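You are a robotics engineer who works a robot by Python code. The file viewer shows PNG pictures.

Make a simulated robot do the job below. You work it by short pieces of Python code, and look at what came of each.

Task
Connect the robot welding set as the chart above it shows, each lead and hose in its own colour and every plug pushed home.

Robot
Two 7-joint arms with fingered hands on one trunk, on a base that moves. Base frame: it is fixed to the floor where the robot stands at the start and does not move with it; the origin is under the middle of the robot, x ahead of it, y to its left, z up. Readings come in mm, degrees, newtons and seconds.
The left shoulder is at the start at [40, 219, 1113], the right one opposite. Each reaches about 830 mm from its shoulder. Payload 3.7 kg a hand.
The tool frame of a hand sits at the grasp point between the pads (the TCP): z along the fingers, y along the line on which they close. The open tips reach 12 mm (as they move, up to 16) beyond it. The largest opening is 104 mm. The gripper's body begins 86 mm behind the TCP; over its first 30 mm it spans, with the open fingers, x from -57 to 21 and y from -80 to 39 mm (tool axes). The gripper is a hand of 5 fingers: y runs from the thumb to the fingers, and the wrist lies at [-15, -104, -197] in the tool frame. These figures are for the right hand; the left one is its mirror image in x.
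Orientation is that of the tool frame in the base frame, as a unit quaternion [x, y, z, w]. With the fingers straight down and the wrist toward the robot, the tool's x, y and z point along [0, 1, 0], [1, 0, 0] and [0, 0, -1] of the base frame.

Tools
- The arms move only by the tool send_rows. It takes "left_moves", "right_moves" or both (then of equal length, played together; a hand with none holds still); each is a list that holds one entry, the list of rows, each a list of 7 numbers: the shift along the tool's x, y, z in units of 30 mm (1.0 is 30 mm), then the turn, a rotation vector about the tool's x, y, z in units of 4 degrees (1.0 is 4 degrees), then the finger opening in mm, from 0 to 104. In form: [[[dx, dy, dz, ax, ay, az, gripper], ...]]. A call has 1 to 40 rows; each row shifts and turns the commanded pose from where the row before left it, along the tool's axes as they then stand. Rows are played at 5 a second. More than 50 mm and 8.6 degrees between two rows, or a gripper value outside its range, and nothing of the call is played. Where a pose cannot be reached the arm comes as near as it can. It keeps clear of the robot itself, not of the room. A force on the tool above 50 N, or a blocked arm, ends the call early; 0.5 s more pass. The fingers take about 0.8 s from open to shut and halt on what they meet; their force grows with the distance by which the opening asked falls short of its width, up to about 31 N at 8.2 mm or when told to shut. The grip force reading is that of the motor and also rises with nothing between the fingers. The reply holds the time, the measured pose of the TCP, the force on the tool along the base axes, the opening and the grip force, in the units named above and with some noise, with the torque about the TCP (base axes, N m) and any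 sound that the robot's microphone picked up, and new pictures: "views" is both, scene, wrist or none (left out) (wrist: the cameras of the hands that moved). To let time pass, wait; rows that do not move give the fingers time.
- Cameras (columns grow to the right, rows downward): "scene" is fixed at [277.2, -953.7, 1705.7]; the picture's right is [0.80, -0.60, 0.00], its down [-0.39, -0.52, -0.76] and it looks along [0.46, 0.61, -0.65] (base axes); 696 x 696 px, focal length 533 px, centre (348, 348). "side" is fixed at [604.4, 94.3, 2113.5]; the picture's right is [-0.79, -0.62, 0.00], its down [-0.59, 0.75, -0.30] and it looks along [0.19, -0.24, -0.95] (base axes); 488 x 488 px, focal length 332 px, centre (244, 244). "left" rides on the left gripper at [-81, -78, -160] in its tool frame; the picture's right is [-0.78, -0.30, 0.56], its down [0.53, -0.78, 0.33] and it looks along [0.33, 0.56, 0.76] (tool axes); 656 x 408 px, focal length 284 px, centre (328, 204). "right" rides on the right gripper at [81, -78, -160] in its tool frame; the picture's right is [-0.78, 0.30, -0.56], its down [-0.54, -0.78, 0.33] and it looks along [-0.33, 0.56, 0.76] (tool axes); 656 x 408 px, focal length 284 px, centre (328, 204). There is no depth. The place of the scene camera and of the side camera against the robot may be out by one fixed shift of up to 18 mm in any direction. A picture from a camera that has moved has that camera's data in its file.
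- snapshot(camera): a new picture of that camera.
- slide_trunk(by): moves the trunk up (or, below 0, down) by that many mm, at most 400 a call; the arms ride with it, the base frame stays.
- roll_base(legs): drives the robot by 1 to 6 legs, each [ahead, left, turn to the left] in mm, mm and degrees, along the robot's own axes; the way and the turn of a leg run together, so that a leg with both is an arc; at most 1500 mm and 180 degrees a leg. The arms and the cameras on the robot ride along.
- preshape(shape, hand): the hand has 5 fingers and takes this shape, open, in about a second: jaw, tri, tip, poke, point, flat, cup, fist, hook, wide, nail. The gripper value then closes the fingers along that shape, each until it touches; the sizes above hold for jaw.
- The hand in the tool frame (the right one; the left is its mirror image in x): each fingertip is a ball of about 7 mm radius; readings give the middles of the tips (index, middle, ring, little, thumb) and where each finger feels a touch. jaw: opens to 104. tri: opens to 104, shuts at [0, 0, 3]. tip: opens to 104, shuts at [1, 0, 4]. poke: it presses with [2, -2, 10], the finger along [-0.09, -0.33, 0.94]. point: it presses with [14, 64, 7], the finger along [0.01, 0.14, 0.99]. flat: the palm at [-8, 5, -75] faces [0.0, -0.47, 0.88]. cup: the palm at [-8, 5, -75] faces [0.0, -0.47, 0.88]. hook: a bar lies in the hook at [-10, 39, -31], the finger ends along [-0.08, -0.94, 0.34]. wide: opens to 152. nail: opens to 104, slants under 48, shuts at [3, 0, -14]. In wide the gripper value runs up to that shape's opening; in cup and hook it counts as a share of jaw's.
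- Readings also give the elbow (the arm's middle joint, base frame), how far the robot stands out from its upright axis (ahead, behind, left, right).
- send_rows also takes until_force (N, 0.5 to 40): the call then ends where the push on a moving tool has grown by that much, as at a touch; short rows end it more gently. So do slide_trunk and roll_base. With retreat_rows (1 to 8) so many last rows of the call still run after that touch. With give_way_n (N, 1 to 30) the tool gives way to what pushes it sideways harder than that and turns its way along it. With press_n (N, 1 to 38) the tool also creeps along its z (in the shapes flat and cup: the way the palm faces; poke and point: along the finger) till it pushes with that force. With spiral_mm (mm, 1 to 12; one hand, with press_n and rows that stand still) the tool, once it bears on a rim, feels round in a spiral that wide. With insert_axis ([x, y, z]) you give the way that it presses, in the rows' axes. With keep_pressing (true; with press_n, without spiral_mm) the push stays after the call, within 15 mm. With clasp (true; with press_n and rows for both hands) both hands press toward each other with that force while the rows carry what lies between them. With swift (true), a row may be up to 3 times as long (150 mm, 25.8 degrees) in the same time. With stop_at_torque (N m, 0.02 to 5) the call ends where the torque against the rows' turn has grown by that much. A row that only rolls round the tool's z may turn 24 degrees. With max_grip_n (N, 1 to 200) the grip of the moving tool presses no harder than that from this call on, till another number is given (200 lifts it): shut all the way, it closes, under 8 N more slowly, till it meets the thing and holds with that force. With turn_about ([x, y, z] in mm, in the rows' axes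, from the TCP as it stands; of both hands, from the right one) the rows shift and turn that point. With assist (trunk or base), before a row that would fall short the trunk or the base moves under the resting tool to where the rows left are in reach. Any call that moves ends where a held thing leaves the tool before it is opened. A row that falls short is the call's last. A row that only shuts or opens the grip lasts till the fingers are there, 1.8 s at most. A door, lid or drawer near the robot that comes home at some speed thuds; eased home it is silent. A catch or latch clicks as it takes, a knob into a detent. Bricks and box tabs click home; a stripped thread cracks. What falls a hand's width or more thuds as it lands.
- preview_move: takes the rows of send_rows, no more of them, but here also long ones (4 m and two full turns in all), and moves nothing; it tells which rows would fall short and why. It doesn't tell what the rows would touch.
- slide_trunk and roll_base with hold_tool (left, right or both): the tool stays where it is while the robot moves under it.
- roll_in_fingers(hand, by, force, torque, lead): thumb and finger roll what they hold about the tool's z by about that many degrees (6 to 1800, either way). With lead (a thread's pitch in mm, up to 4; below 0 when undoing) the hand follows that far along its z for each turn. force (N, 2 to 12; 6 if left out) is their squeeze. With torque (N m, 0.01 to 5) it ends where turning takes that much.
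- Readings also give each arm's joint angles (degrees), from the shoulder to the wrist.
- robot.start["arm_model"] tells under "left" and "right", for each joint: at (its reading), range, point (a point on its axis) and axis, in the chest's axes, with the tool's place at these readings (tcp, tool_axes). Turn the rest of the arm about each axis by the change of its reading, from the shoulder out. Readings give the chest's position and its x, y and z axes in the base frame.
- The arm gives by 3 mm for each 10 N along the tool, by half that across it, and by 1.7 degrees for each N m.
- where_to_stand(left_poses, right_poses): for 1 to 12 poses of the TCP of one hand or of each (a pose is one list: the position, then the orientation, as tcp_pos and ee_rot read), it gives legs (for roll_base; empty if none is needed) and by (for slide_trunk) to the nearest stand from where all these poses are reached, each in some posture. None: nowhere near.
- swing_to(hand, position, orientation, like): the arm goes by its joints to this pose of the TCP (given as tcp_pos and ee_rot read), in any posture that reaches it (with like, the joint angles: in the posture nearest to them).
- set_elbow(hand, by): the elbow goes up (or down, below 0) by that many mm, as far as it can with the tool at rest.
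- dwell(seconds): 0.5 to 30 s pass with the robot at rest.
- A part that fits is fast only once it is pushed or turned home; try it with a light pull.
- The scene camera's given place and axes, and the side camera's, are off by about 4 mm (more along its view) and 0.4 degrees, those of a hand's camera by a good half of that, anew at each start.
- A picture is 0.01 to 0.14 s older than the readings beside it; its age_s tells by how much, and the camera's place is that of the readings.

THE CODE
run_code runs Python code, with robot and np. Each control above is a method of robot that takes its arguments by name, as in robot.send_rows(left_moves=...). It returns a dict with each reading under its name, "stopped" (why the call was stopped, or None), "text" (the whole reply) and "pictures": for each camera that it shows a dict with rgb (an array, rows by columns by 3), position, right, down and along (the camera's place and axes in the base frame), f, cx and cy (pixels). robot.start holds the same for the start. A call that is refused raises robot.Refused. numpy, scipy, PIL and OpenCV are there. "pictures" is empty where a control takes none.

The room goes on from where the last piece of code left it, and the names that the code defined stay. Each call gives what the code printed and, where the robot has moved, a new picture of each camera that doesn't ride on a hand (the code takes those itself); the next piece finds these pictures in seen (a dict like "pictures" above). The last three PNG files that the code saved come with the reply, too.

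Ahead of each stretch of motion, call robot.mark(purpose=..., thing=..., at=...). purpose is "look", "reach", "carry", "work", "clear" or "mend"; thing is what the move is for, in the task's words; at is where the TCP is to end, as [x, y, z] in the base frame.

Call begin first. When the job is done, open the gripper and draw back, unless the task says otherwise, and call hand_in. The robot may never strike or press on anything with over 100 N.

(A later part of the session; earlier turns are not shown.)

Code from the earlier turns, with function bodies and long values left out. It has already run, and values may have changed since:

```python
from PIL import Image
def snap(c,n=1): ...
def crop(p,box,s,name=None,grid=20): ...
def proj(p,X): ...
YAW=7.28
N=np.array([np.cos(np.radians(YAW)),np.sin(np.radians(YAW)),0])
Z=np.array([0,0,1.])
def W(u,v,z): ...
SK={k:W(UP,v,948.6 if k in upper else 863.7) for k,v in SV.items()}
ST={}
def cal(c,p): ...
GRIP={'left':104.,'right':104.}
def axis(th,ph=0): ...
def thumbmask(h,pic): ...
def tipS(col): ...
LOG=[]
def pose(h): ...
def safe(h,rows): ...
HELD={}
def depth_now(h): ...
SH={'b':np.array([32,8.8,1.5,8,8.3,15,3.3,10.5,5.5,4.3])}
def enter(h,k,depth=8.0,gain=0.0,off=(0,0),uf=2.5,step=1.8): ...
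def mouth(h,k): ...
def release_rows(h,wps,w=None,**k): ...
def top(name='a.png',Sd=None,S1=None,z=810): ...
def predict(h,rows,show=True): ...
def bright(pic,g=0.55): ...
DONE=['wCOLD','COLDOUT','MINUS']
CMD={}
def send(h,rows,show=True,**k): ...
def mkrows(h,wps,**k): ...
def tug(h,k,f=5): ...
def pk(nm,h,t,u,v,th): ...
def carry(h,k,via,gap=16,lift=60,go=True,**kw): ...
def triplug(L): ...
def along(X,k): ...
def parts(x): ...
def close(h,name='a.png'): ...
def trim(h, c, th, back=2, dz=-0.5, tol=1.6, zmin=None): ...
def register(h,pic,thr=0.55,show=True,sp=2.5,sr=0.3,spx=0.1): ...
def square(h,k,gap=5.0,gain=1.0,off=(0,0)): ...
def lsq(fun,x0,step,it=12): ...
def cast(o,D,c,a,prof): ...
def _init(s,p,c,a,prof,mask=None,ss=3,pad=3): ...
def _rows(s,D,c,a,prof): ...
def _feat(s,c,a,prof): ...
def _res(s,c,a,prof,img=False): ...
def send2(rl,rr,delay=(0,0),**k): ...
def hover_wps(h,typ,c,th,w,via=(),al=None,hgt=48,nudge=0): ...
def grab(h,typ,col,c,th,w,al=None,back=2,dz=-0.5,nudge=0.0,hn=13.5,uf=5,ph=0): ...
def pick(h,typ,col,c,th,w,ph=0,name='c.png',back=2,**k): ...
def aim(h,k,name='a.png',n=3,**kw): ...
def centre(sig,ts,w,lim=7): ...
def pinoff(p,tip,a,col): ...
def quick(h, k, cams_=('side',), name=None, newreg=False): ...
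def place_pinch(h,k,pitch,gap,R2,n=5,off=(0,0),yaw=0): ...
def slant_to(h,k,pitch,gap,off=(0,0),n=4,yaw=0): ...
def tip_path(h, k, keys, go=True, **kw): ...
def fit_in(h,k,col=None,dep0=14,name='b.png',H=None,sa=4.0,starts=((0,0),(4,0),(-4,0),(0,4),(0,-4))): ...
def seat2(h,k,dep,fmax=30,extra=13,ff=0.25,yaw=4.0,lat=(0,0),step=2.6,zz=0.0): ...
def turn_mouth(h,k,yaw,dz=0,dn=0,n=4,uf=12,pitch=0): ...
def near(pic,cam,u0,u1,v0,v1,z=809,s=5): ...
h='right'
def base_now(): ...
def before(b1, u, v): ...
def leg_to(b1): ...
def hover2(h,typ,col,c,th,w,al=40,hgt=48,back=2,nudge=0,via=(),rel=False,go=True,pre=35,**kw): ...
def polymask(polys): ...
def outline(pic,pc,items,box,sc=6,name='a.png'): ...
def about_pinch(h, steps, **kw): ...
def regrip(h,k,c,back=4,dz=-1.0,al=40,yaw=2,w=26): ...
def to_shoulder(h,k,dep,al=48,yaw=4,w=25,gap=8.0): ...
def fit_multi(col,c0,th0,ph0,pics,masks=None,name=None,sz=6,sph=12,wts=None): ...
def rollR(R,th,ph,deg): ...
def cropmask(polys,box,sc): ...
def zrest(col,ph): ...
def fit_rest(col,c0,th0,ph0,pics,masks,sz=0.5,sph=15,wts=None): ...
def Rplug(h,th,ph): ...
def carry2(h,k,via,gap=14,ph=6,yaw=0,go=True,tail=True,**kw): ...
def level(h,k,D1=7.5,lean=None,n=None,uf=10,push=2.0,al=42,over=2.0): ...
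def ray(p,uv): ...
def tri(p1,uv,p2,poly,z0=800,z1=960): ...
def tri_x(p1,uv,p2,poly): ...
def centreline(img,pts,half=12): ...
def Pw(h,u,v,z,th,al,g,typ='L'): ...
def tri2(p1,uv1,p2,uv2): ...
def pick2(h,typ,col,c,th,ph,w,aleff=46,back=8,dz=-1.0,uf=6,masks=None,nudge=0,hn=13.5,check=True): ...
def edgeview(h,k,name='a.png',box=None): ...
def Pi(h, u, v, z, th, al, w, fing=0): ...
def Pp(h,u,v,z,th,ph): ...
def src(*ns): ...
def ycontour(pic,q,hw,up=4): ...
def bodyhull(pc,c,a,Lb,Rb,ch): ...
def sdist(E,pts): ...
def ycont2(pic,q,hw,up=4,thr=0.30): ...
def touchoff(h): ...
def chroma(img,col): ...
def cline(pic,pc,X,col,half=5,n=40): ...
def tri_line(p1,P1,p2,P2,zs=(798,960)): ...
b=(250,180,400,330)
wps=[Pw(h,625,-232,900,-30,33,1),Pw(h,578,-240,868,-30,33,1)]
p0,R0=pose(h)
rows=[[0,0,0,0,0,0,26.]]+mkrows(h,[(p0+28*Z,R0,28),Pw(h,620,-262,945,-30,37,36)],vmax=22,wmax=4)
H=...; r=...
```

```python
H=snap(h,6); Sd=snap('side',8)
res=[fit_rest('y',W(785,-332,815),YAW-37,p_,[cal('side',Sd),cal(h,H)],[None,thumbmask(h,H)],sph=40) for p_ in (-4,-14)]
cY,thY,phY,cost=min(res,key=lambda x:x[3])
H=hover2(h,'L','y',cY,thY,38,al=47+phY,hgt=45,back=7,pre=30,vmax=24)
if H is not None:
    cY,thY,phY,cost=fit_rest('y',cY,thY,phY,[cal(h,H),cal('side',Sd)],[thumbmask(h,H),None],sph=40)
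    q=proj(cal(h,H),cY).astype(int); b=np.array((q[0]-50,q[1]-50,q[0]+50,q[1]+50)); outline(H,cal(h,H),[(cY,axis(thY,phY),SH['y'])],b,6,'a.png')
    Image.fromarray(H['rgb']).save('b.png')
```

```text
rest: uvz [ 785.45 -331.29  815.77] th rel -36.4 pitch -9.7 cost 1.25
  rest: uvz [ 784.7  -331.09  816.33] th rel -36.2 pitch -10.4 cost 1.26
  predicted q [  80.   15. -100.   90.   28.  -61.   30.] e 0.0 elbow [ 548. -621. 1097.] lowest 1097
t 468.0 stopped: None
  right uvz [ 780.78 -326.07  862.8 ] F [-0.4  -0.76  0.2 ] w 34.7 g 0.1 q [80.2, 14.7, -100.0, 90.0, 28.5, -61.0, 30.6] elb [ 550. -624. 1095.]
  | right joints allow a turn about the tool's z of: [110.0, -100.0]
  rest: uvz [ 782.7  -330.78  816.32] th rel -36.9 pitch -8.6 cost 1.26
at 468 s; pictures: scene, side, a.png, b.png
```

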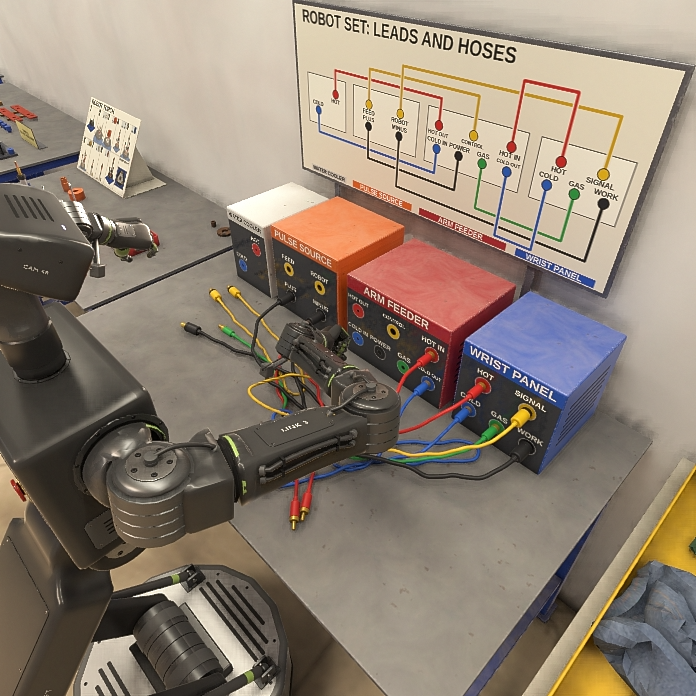

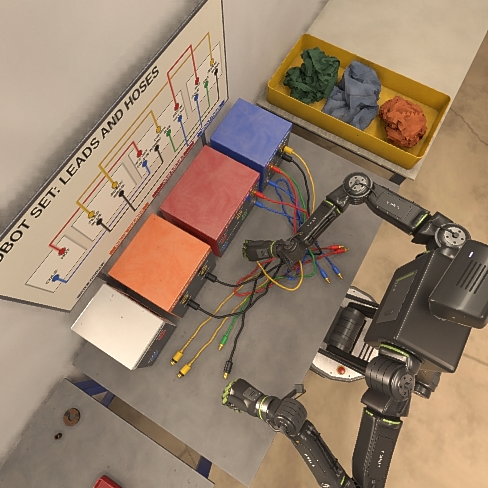

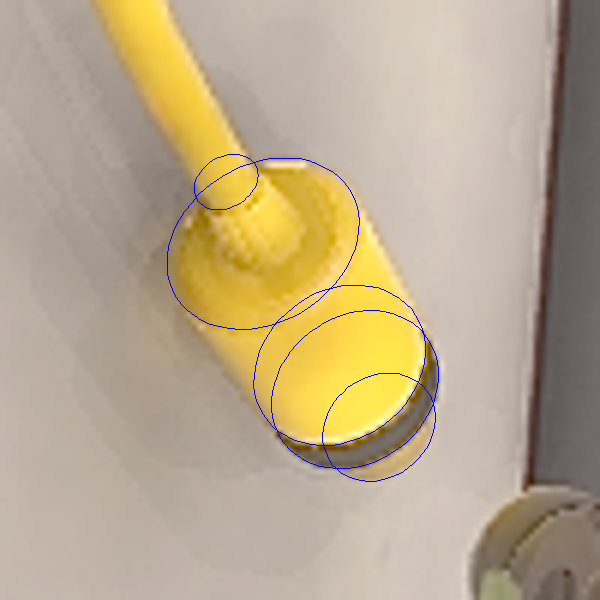

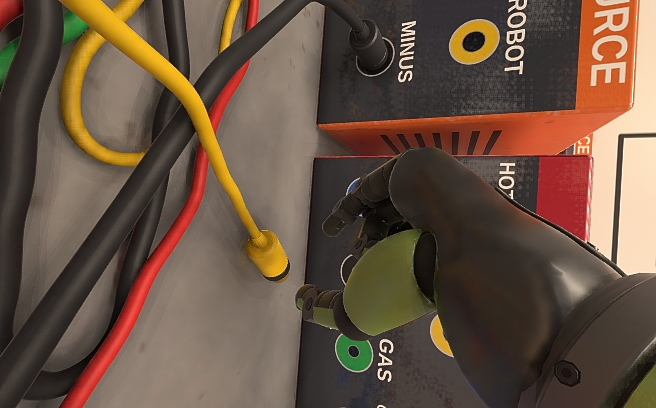

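```python
cY=cY+1.0*axis(thY)
out=pick2(h,'L','y',cY,thY,phY,38,aleff=47,back=7,dz=0.0)
```

```text
t 470.5 stopped: None
  right uvz [ 777.16 -327.52  820.1 ] F [-1.49  1.    0.2 ] w 34.7 g 0.1 q [74.9, 13.6, -101.4, 86.9, 21.8, -59.3, 33.4] elb [ 543. -618. 1065.]
  | right joints allow a turn about the tool's z of: [100.0, -100.0]
  err uvz [-0.14 -1.05 -1.1 ] rot [0.51 0.2  0.06]
  rest: uvz [ 783.54 -331.08  815.48] th rel -36.5 pitch -9.4 cost 1.08
  off: along -0.7 side 1.1 up 0.3
at 471 s; pictures: scene, side, a.png
```

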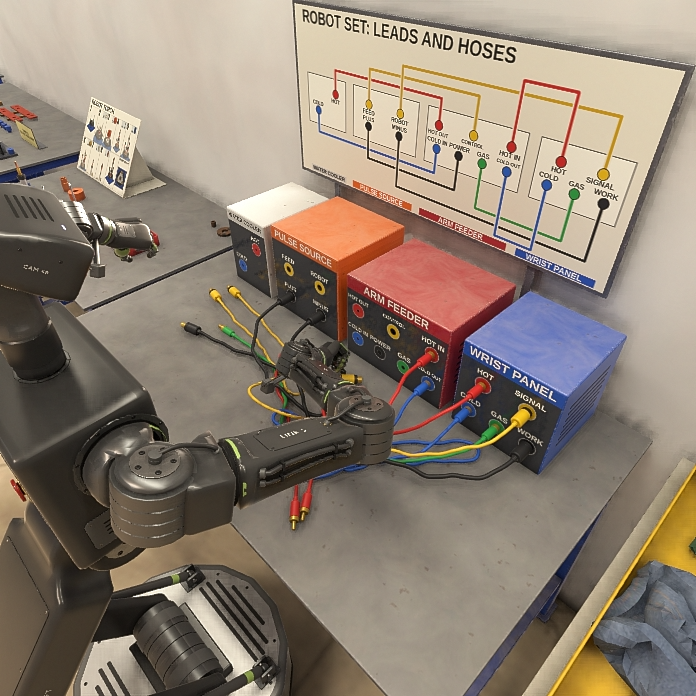

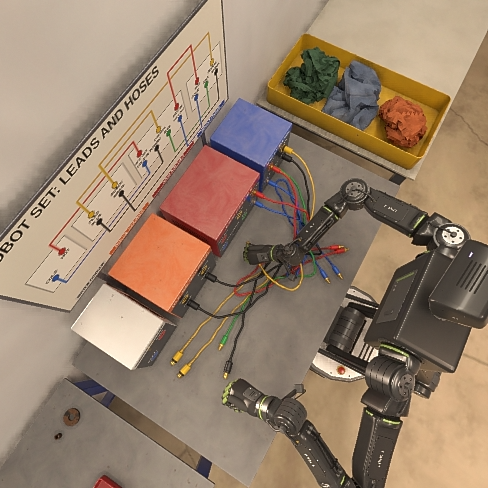

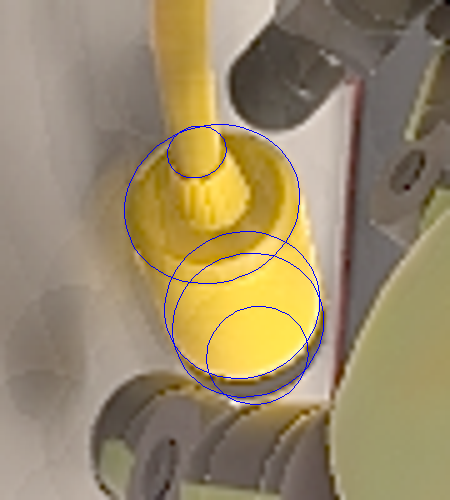

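```python
k='ROBOT'
ok=close(h,'a.png'); touchoff(h)
if ok:
    via=[(772,-318,870,-33,-8),(760,-250,945,-15,0),(778,-165,952,-3,0)]
    carry2(h,k,via=via,ph=0,vmax=24,go=False)
    d=HELD[h]; Ri=Rplug(h,0,0); tipT=d['cT']+tipS('y')*d['aT']
    rows=mkrows(h,[Pp(h,*v_) for v_ in via]+[(SK[k]-14*N-Ri@tipT,Ri,0),(SK[k]+24*N-Ri@tipT,Rplug(h,4,0),0)]); print(safe(h,rows)); predict(h,rows); CMD[h]=None
```

```text
closed w 13.0 g 31.4 F [0.2, 1.1, 0.3] touch [[1.6, 11.4, 4.0], None, None, None, [0.7, -9.9, 1.9]] tips [[-1.0, 15.2, 3.6], [0.0, -15.4, 3.3]]
  held: yaw -36.7 pitch -9.9 cost 1.26 | tool c [-4.46 -0.2   6.92] a [-0.671, 0.002, 0.741] pinch s=-5.2 off [0.45 0.11 0.41]
  hold ok: True
  index contact from tip centre: along -1.5 y -3.8 up -2.2
  thumb contact from tip centre: along -1.5 y 5.5 up 0.4
  predicted q [  91.   -5. -104.   65.   53.  -30.   -9.] e 0.0 elbow [ 556. -511. 1151.] lowest 1070
  rows 17
True
  predicted q [  90.   -8. -106.   50.   82.  -22.  -39.] e 0.0 elbow [ 552. -491. 1149.] lowest 1073
at 472 s; pictures: scene, side, a.png
```

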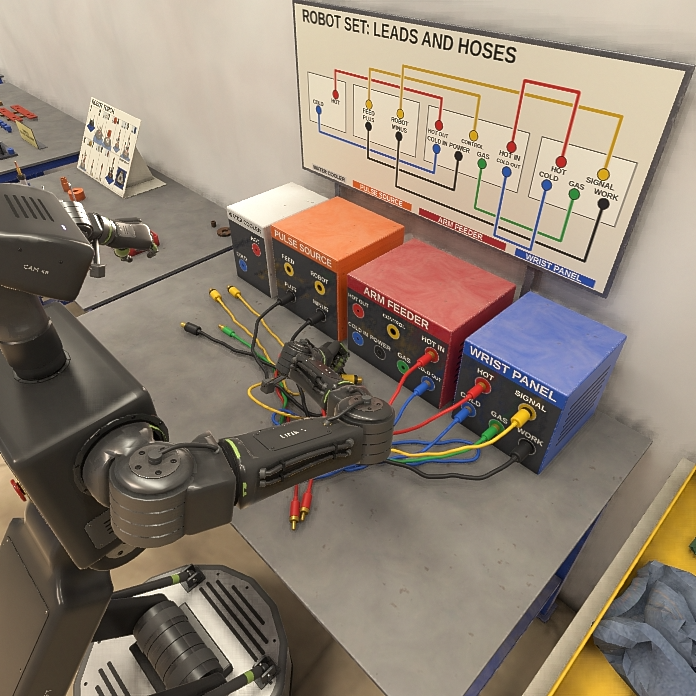

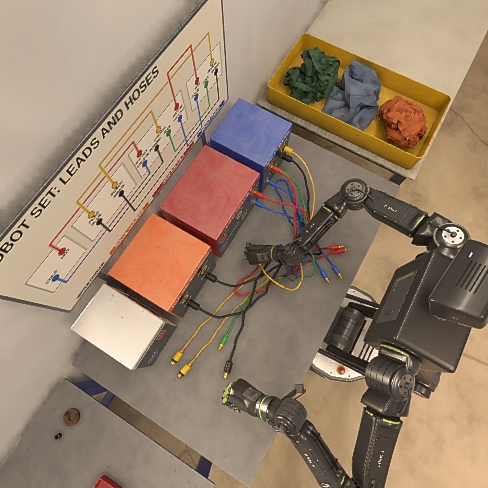

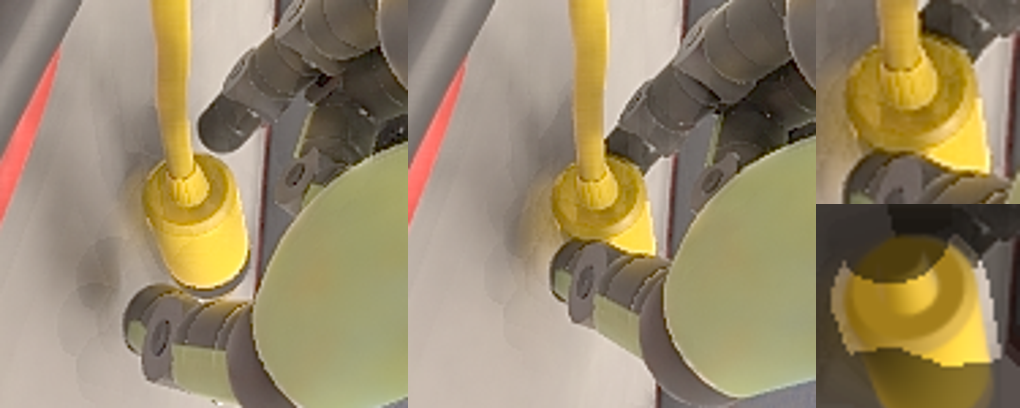

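```python
r=carry2(h,k,via=via,ph=0,vmax=24)
if r is not None:
    e=quick(h,k,cams_=('side',),name='a.png',newreg=True); print(ST['right_touch'])
    H=edgeview(h,k,'b.png')
```

```text
predicted q [  91.   -5. -104.   65.   53.  -30.   -9.] e 0.0 elbow [ 556. -511. 1151.] lowest 1070
  rows 17
t 475.7 stopped: None
  right uvz [ 812.9  -146.39  947.2 ] F [0.45 0.35 0.  ] w 12.6 g 30.9 q [84.5, -3.9, -94.0, 65.1, 49.7, -35.0, -16.5] elb [ 555. -519. 1123.]
  | right_touch: [[1.1, 10.5, 4.8], -, -, -, [0.5, -10.7, 1.9]]
  | right joints allow a turn about the tool's z of: [80.0, -50.0]
  err uvz [ 0.01 -0.35 -1.  ] rot [-0.19 -0.02  0.26]
  scores {'cHOT': 0.77, 'cCOLD': 0.7, 'FEED': 0.47, 'ROBOT': 0.42, 'PLUS': 0.46, 'MINUS': 0.72}
  reg ['cHOT', 'cCOLD', 'FEED', 'PLUS', 'MINUS'] [-0.09  0.31 -0.55] [ 0.03  0.14 -0.06] sd [0.5 0.3 0.4] rms 0.07
  tip-socket [-14.06  -1.02   1.14] yaw 0.5 pitch 1.2 cost 1.47 alpha 47 aT [-0.69  0.01  0.73] pin res [(0.1, 61)]
[[1.1, 10.5, 4.8], None, None, None, [0.5, -10.7, 1.9]]
at 476 s; pictures: scene, side, a.png, b.png
```

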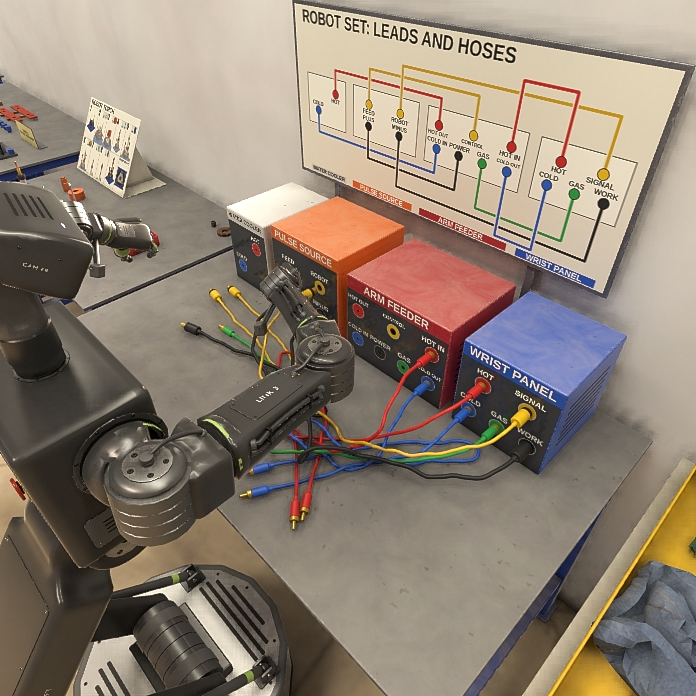

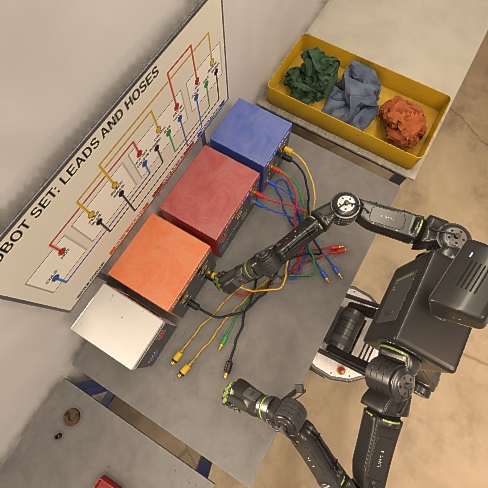

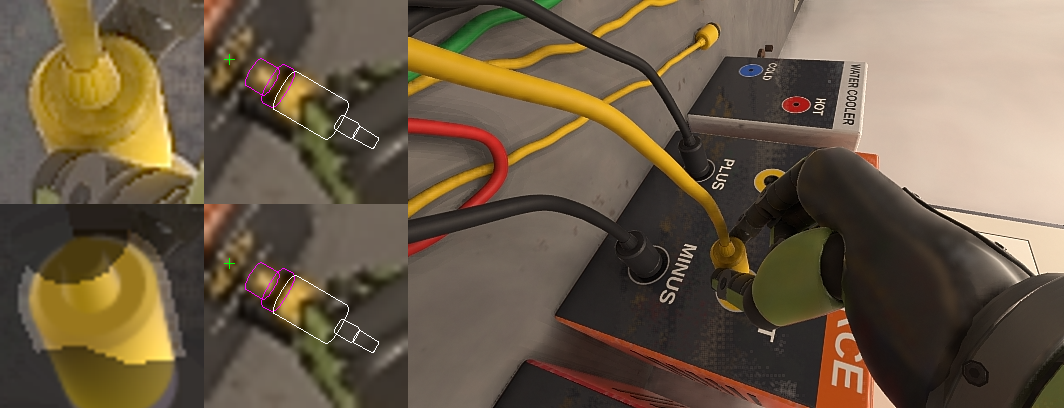

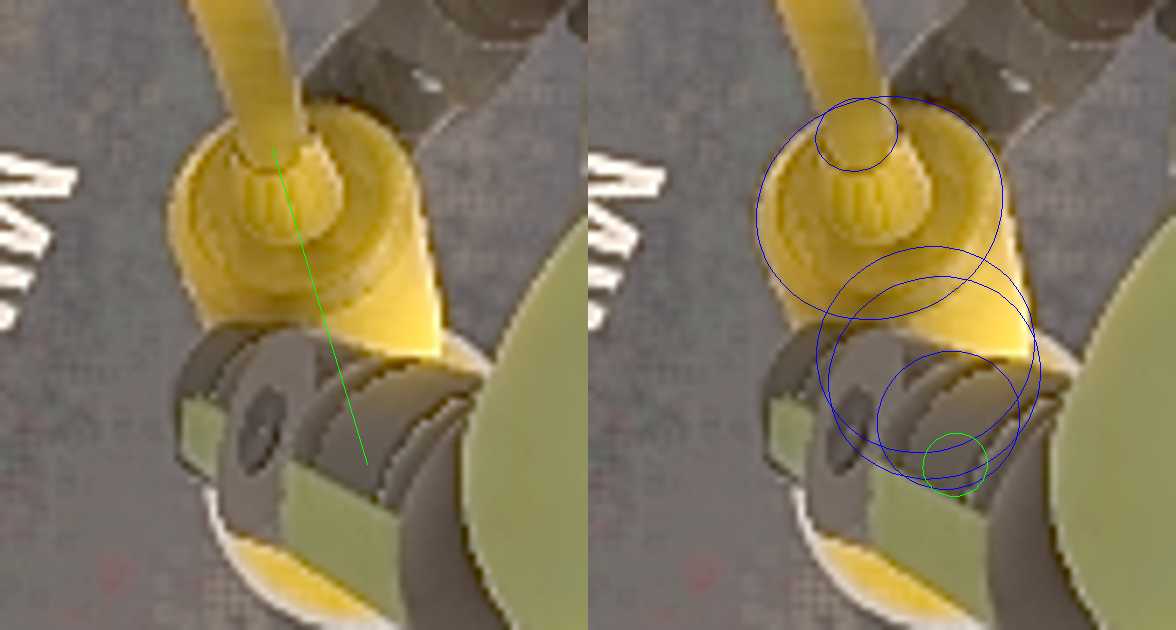

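```python
r,dep=enter(h,k,depth=8,off=(0,0.9),uf=3.5)
mouth(h,k)
x,c,a=fit_in(h,k,dep0=max(dep-1,2),starts=((0,0),))
```

```text
t 478.1 stopped: stopped in row 10 (right hand): the force on the tool changed by as much as was asked; the commanded pose now lies on the row's line, as far along as the tool got
  right uvz [ 830.79 -144.44  944.3 ] F [-0.04 -0.3   0.1 ] w 12.7 g 31.5 q [84.5, -6.2, -94.1, 58.6, 54.9, -32.3, -22.6] elb [ 555. -510. 1123.]
  | right_touch: [[0.8, 10.3, 3.9], -, -, -, [-0.2, -9.3, 2.3]]
  | right joints allow a turn about the tool's z of: [80.0, -40.0]
  | stopped in row 10 (right hand): the force on the tool changed by as much as was asked; the commanded pose now lies on the row's line, as far along as the tool got
  depth/offset by hand pose [2.98 0.73 0.55]
  F [-0.04 -0.3   0.1 ] moment about mouth [-0.003, -0.026, -0.038] tips [[-1.0, 15.2, 3.6], [1.4, -15.1, 2.3]]
  in socket: depth 2.0 yaw -1.1 pitch 2.1 dv 0.3 dz 0.2 cost 1.31 pinch-centre [-4.22  0.86 -1.1 ]
at 478 s; pictures: scene, side, b.png
```

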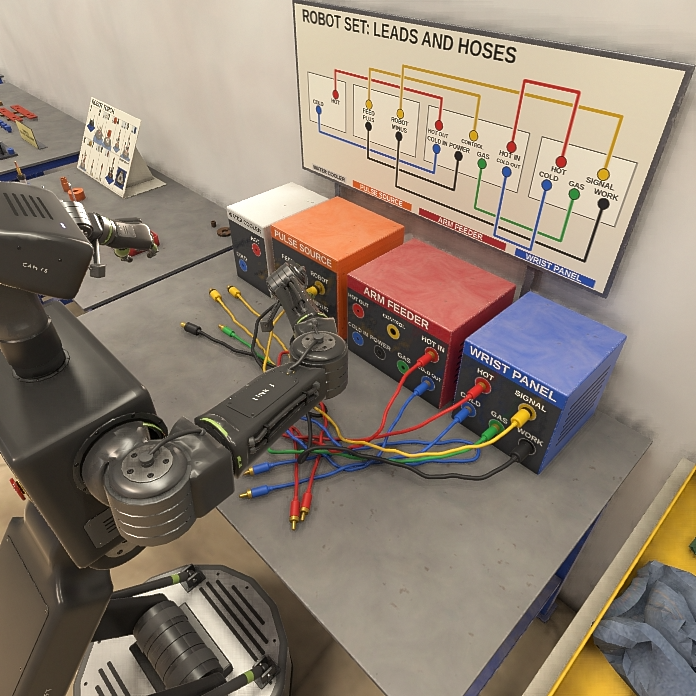

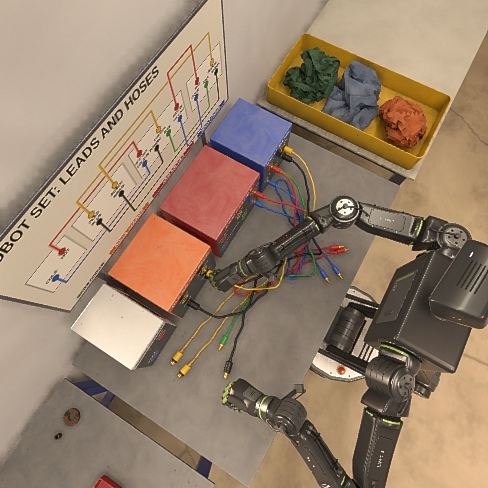

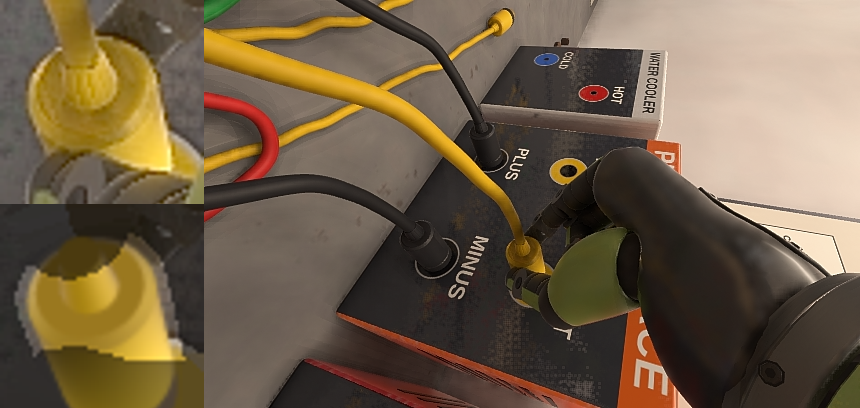

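```python
r=about_pinch(h,[(1.5,-0.2,0.2,0,0),(3,-0.4,0.4,0.2,0),(4.5,-0.6,0.5,0.4,0),(6,-0.8,0.5,0.6,0),(7,-0.9,0.5,0.8,0)]); depth_now(h); mouth(h,k)
x,c,a=fit_in(h,k,dep0=4,starts=((0,0),))
```

```text
t 479.5 stopped: None
  right uvz [ 834.52 -143.71  948.3 ] F [-6.29 -1.11  0.1 ] w 13.0 g 31.2 q [84.4, -6.5, -93.9, 56.7, 57.7, -30.9, -26.0] elb [ 554. -506. 1124.]
  | right_touch: [[1.6, 11.9, 3.2], -, -, -, [0.2, -9.6, 1.6]]
  | right joints allow a turn about the tool's z of: [80.0, -30.0]
  depth/offset by hand pose [7.1  2.24 2.79]
  F [-6.29 -1.11  0.1 ] moment about mouth [0.028, 0.024, 0.038] tips [[-1.0, 15.2, 3.6], [1.7, -13.9, 2.1]]
  in socket: depth 3.8 yaw -1.6 pitch 0.5 dv 0.5 dz 0.2 cost 1.28 pinch-centre [-2.64  1.59 -0.59]
at 479 s; pictures: scene, side, b.png
```

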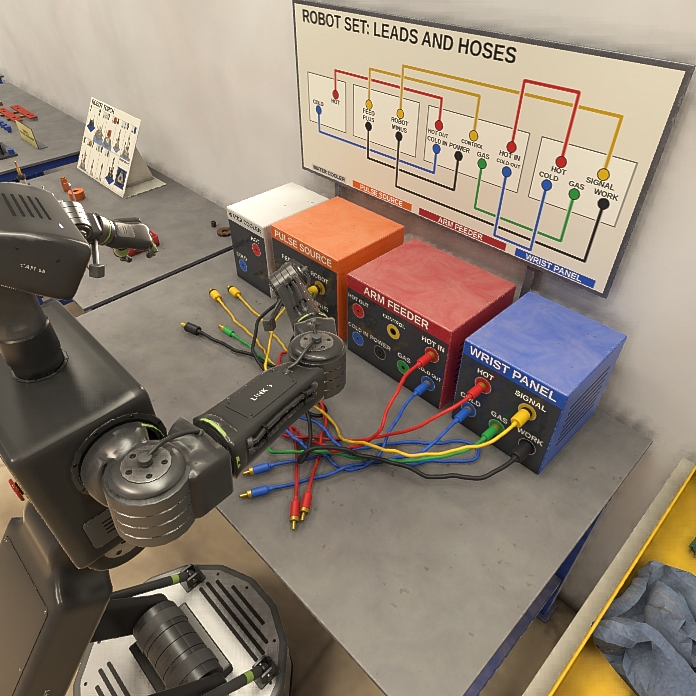

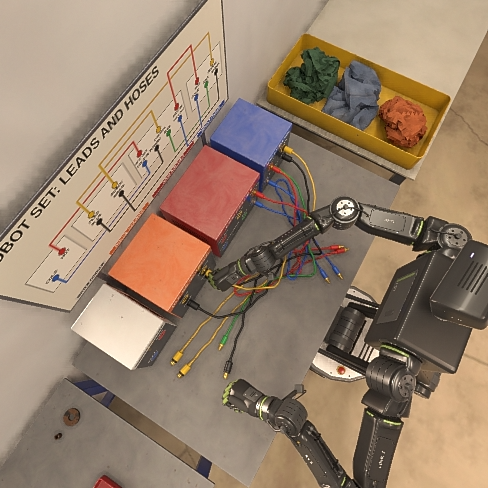

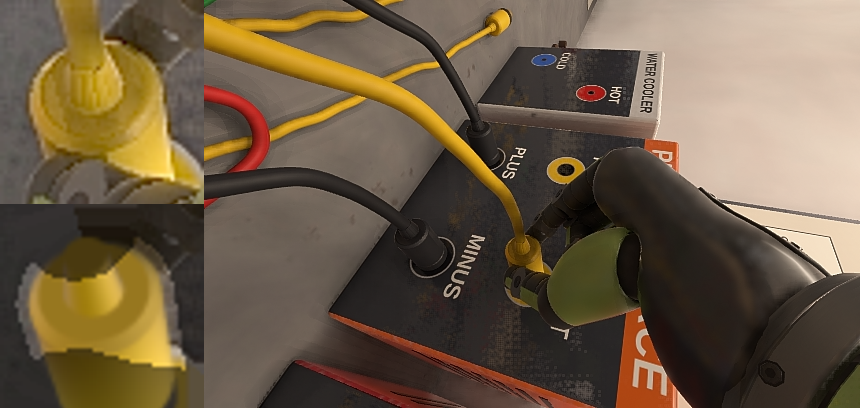

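```python
r,sn=seat2(h,k,6.2,fmax=28,extra=10,lat=(-0.6,0),yaw=3,ff=0.12,zz=0.0,step=2.2); print('snap',sn)
x,c,a=fit_in(h,k,dep0=10,starts=((0,0),))
if sn and x[0]>9.3:
    r,dep=tug(h,k); x,c,a=fit_in(h,k,dep0=10.8,starts=((0,0),),name=None)
    if x[0]>9.3: DONE.append(k)
print(DONE)
```

```text
t 481.4 stopped: None
  right uvz [ 842.65 -144.75  949.6 ] F [-22.16  -3.82   1.4 ] w 13.2 g 31.1 q [84.0, -7.5, -92.9, 51.3, 69.6, -28.7, -40.9] elb [ 549. -500. 1119.]
  | right_touch: [[1.8, 11.7, 4.3], -, -, -, [3.3, -10.0, 2.2]]
  | right joints allow a turn about the tool's z of: [0.0, -30.0]
  | heard: snap
  depth/offset by hand pose [14.01  3.27  1.8 ]
  F [-22.16  -3.82   1.4 ] moment about mouth [-0.049, 0.095, 0.201] tips [[2.0, 13.7, 3.4], [4.2, -15.3, 3.2]]
snap True
  in socket: depth 10.8 yaw -0.1 pitch 0.5 dv 0.1 dz 0.3 cost 1.24 pinch-centre [-3.46  0.35 -2.14]
  pull L 15.9 F [6.07 0.94 2.2 ] None []
  depth/offset by hand pose [13.27  2.89  1.55]
  in socket: depth 10.7 yaw 0.3 pitch 2.6 dv -0.1 dz 0.5 cost 1.25 pinch-centre [-3.71  0.73 -2.04]
['wCOLD', 'COLDOUT', 'MINUS', 'PLUS', 'WORK', 'wGAS', 'wHOT', 'HOTIN', 'SIGNAL', 'ROBOT']
at 483 s; pictures: scene, side, b.png
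```

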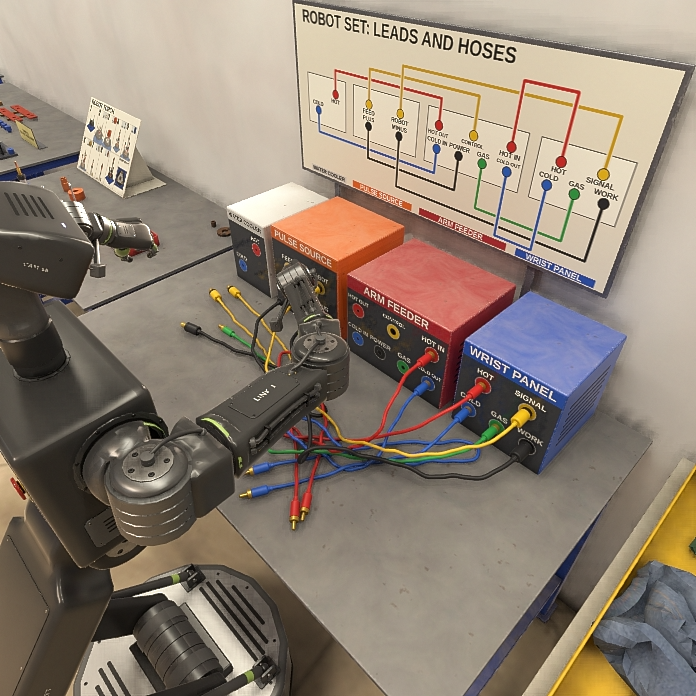

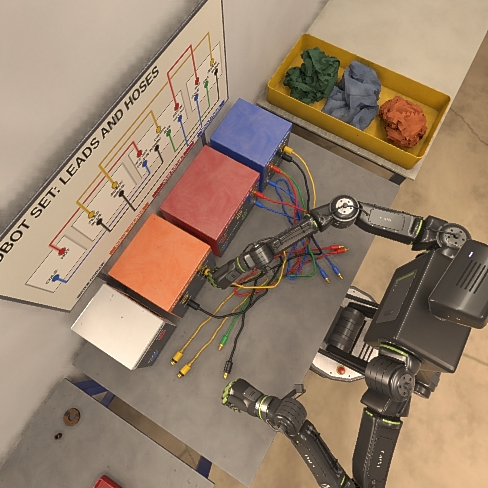

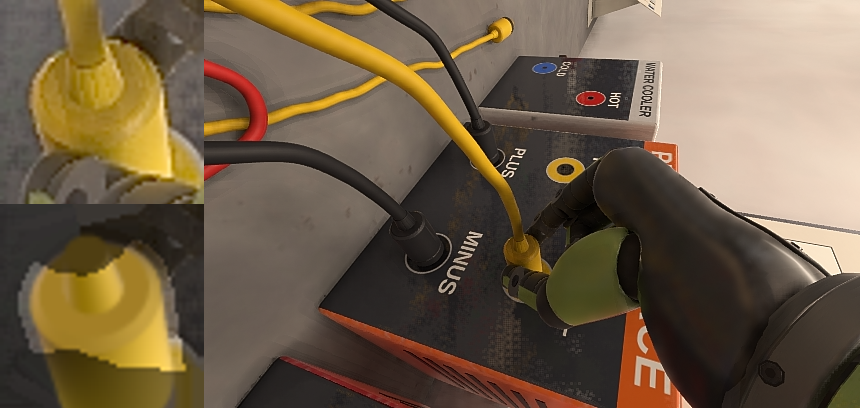

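```python
CMD[h]=None
wps=[Pw(h,745,-250,1050,-10,44,36),Pw(h,660,-520,1060,-45,40,32),Pw(h,600,-740,1020,-70,38,30)]
rows=release_rows(h,wps,w=37,vmax=38,wmax=7.5); predict(h,rows); print(len(rows))
if safe(h,rows):
    robot.mark(purpose="clear",thing="yellow plug in ROBOT",at=list(wps[-1][0]))
    r=send(h,rows)
Sd=snap('side',12); S1=snap('scene',12); top('a.png',Sd,S1)
Image.fromarray(near(S1,'scene',420,820,-640,60,z=812,s=2.2)).save('b.png')
```

```text
predicted q [ 95.  92. -87. 139.  49. -76.  18.] e 0.0 elbow [ 253. -872. 1158.] lowest 1121
22
t 490.0 stopped: None
  right uvz [ 598.41 -738.78 1025.8 ] F [-0.46 -0.45 -0.6 ] w 30.4 g 0.1 q [91.4, 90.7, -82.1, 139.6, 49.3, -77.7, 18.7] elb [ 256. -878. 1160.]
  | right joints allow a turn about the tool's z of: [20.0, -220.0]
at 490 s; pictures: scene, side, a.png, b.png
```

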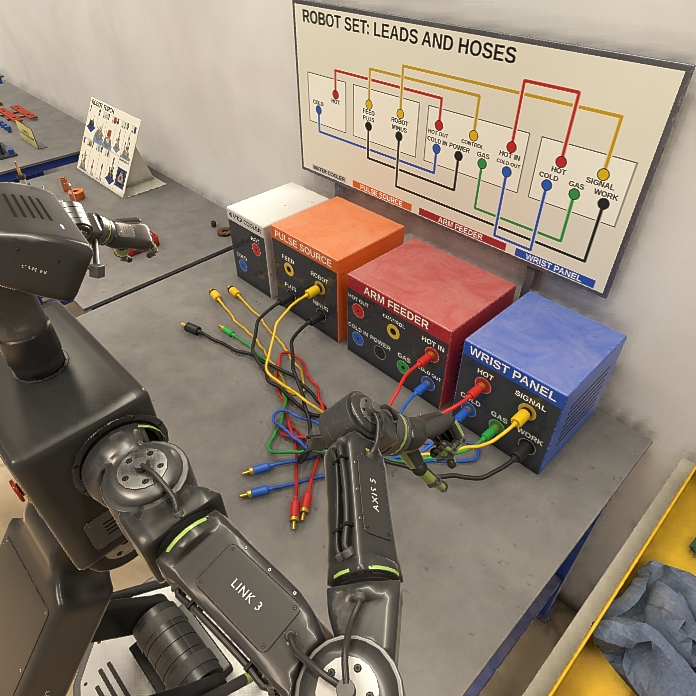

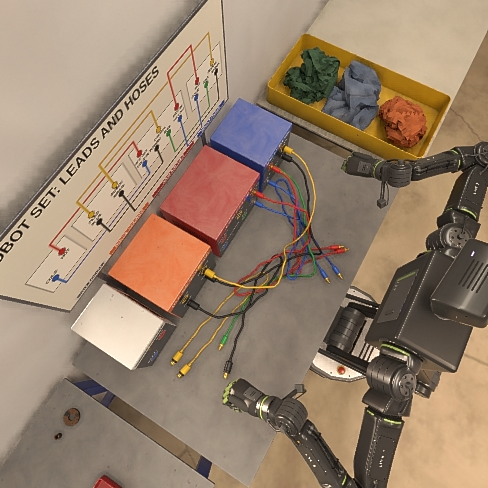

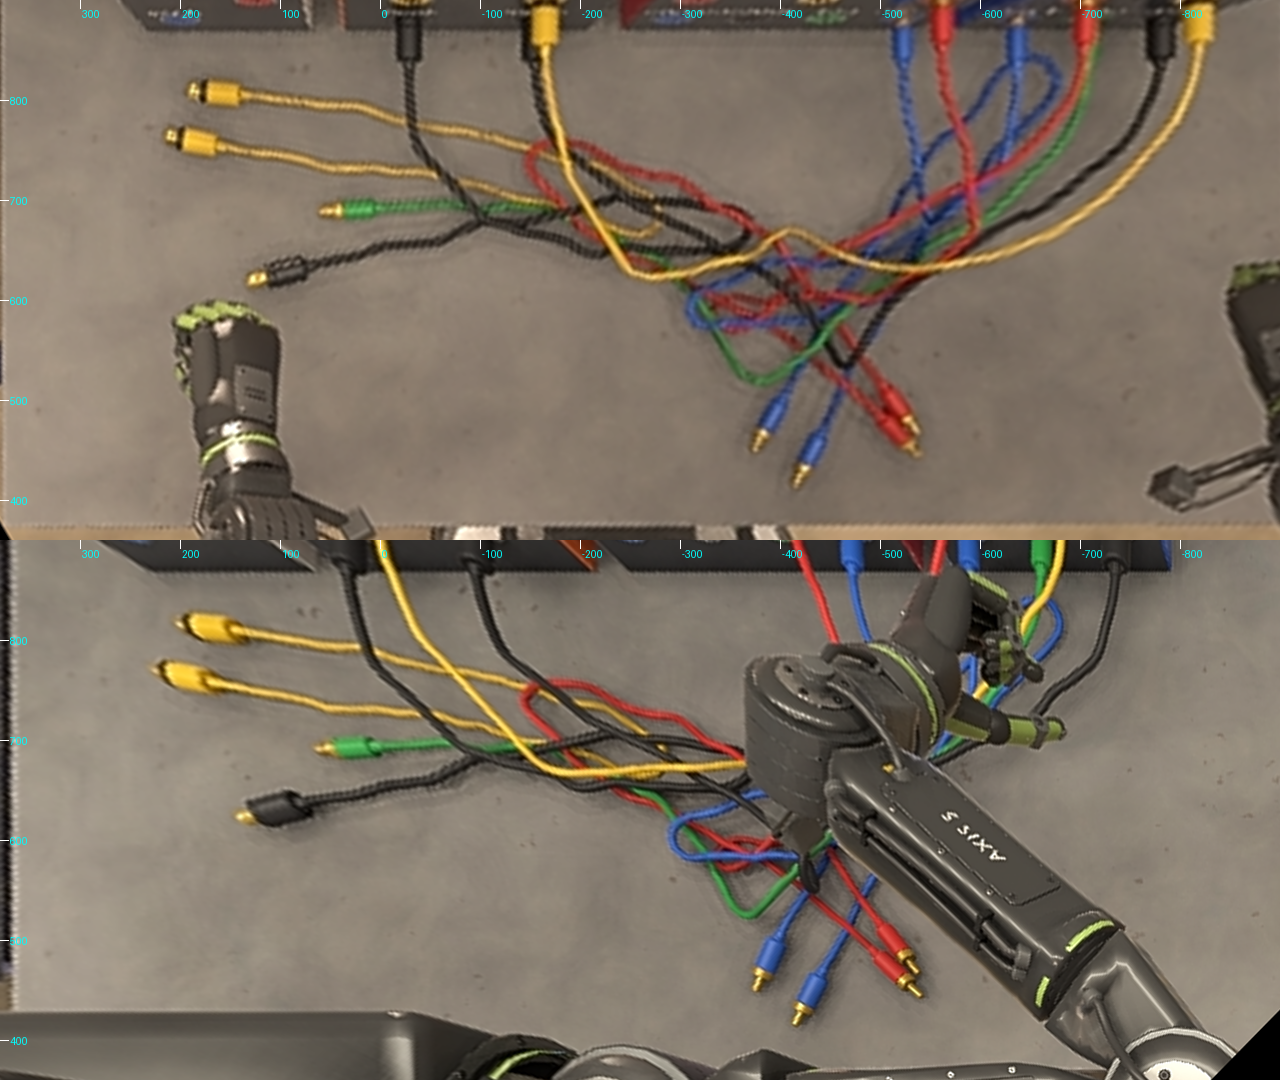

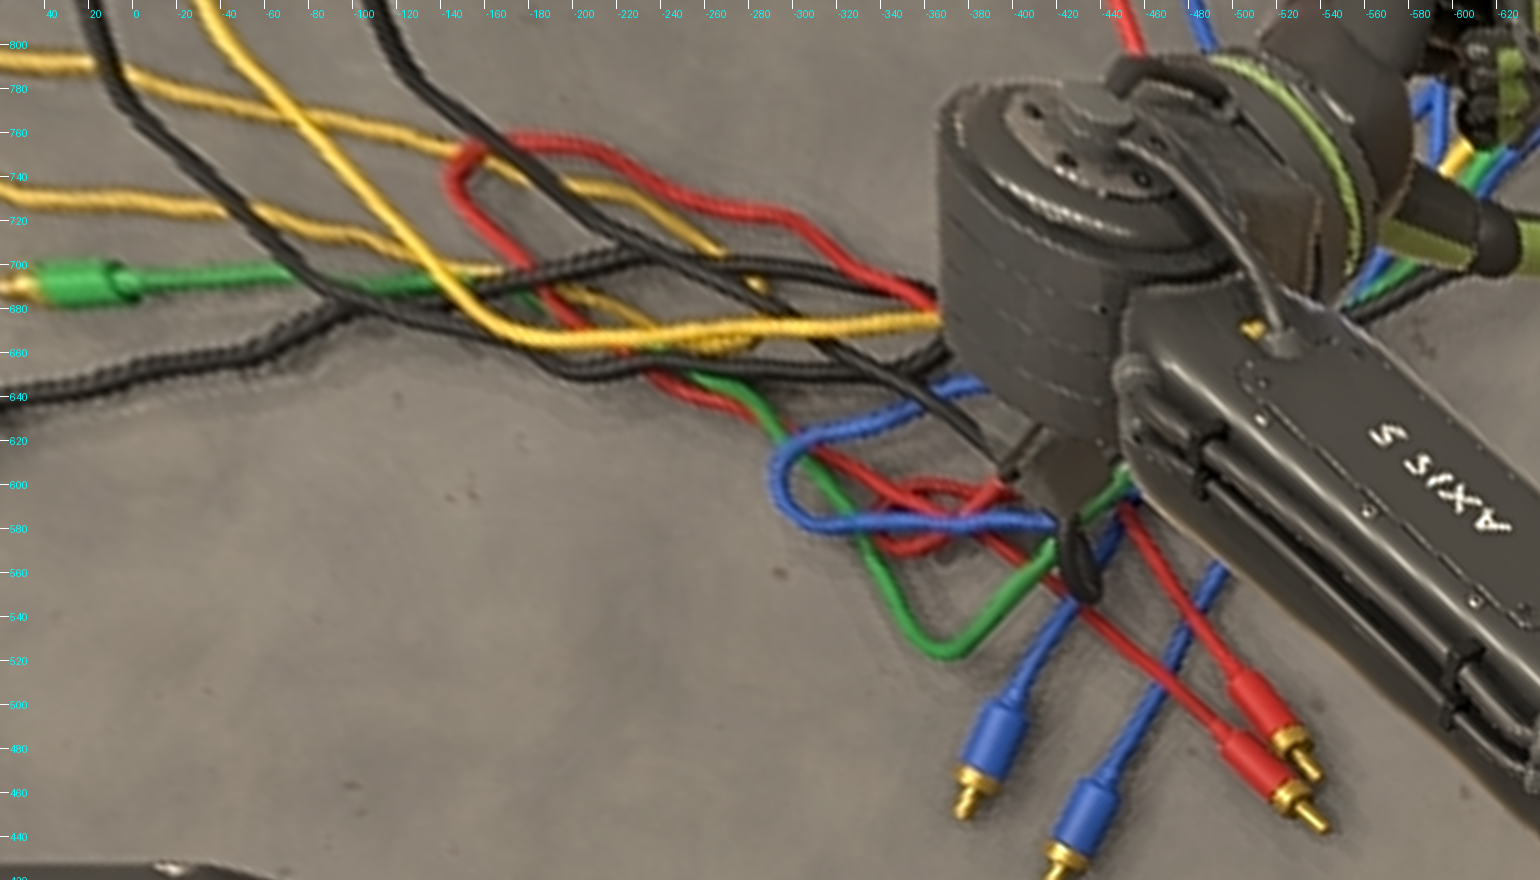

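```python
Hc=[l for l in LOG if l[0]=='above ycord'][-1][1]
Image.fromarray(bright(Hc)['rgb'] if isinstance(bright(Hc),dict) else bright(Hc)).crop((0,0,330,170)).resize((1485,765),Image.BICUBIC).save('a.png')
HL=snap('left',8); Image.fromarray(HL['rgb']).resize((1312,816),Image.BICUBIC).save('b.png')
Image.fromarray(S1['rgb']).crop((230,330,350,480)).resize((960,1200),Image.BICUBIC).save('c.png')
```

```text
at 490 s; pictures: a.png, b.png, c.png
```

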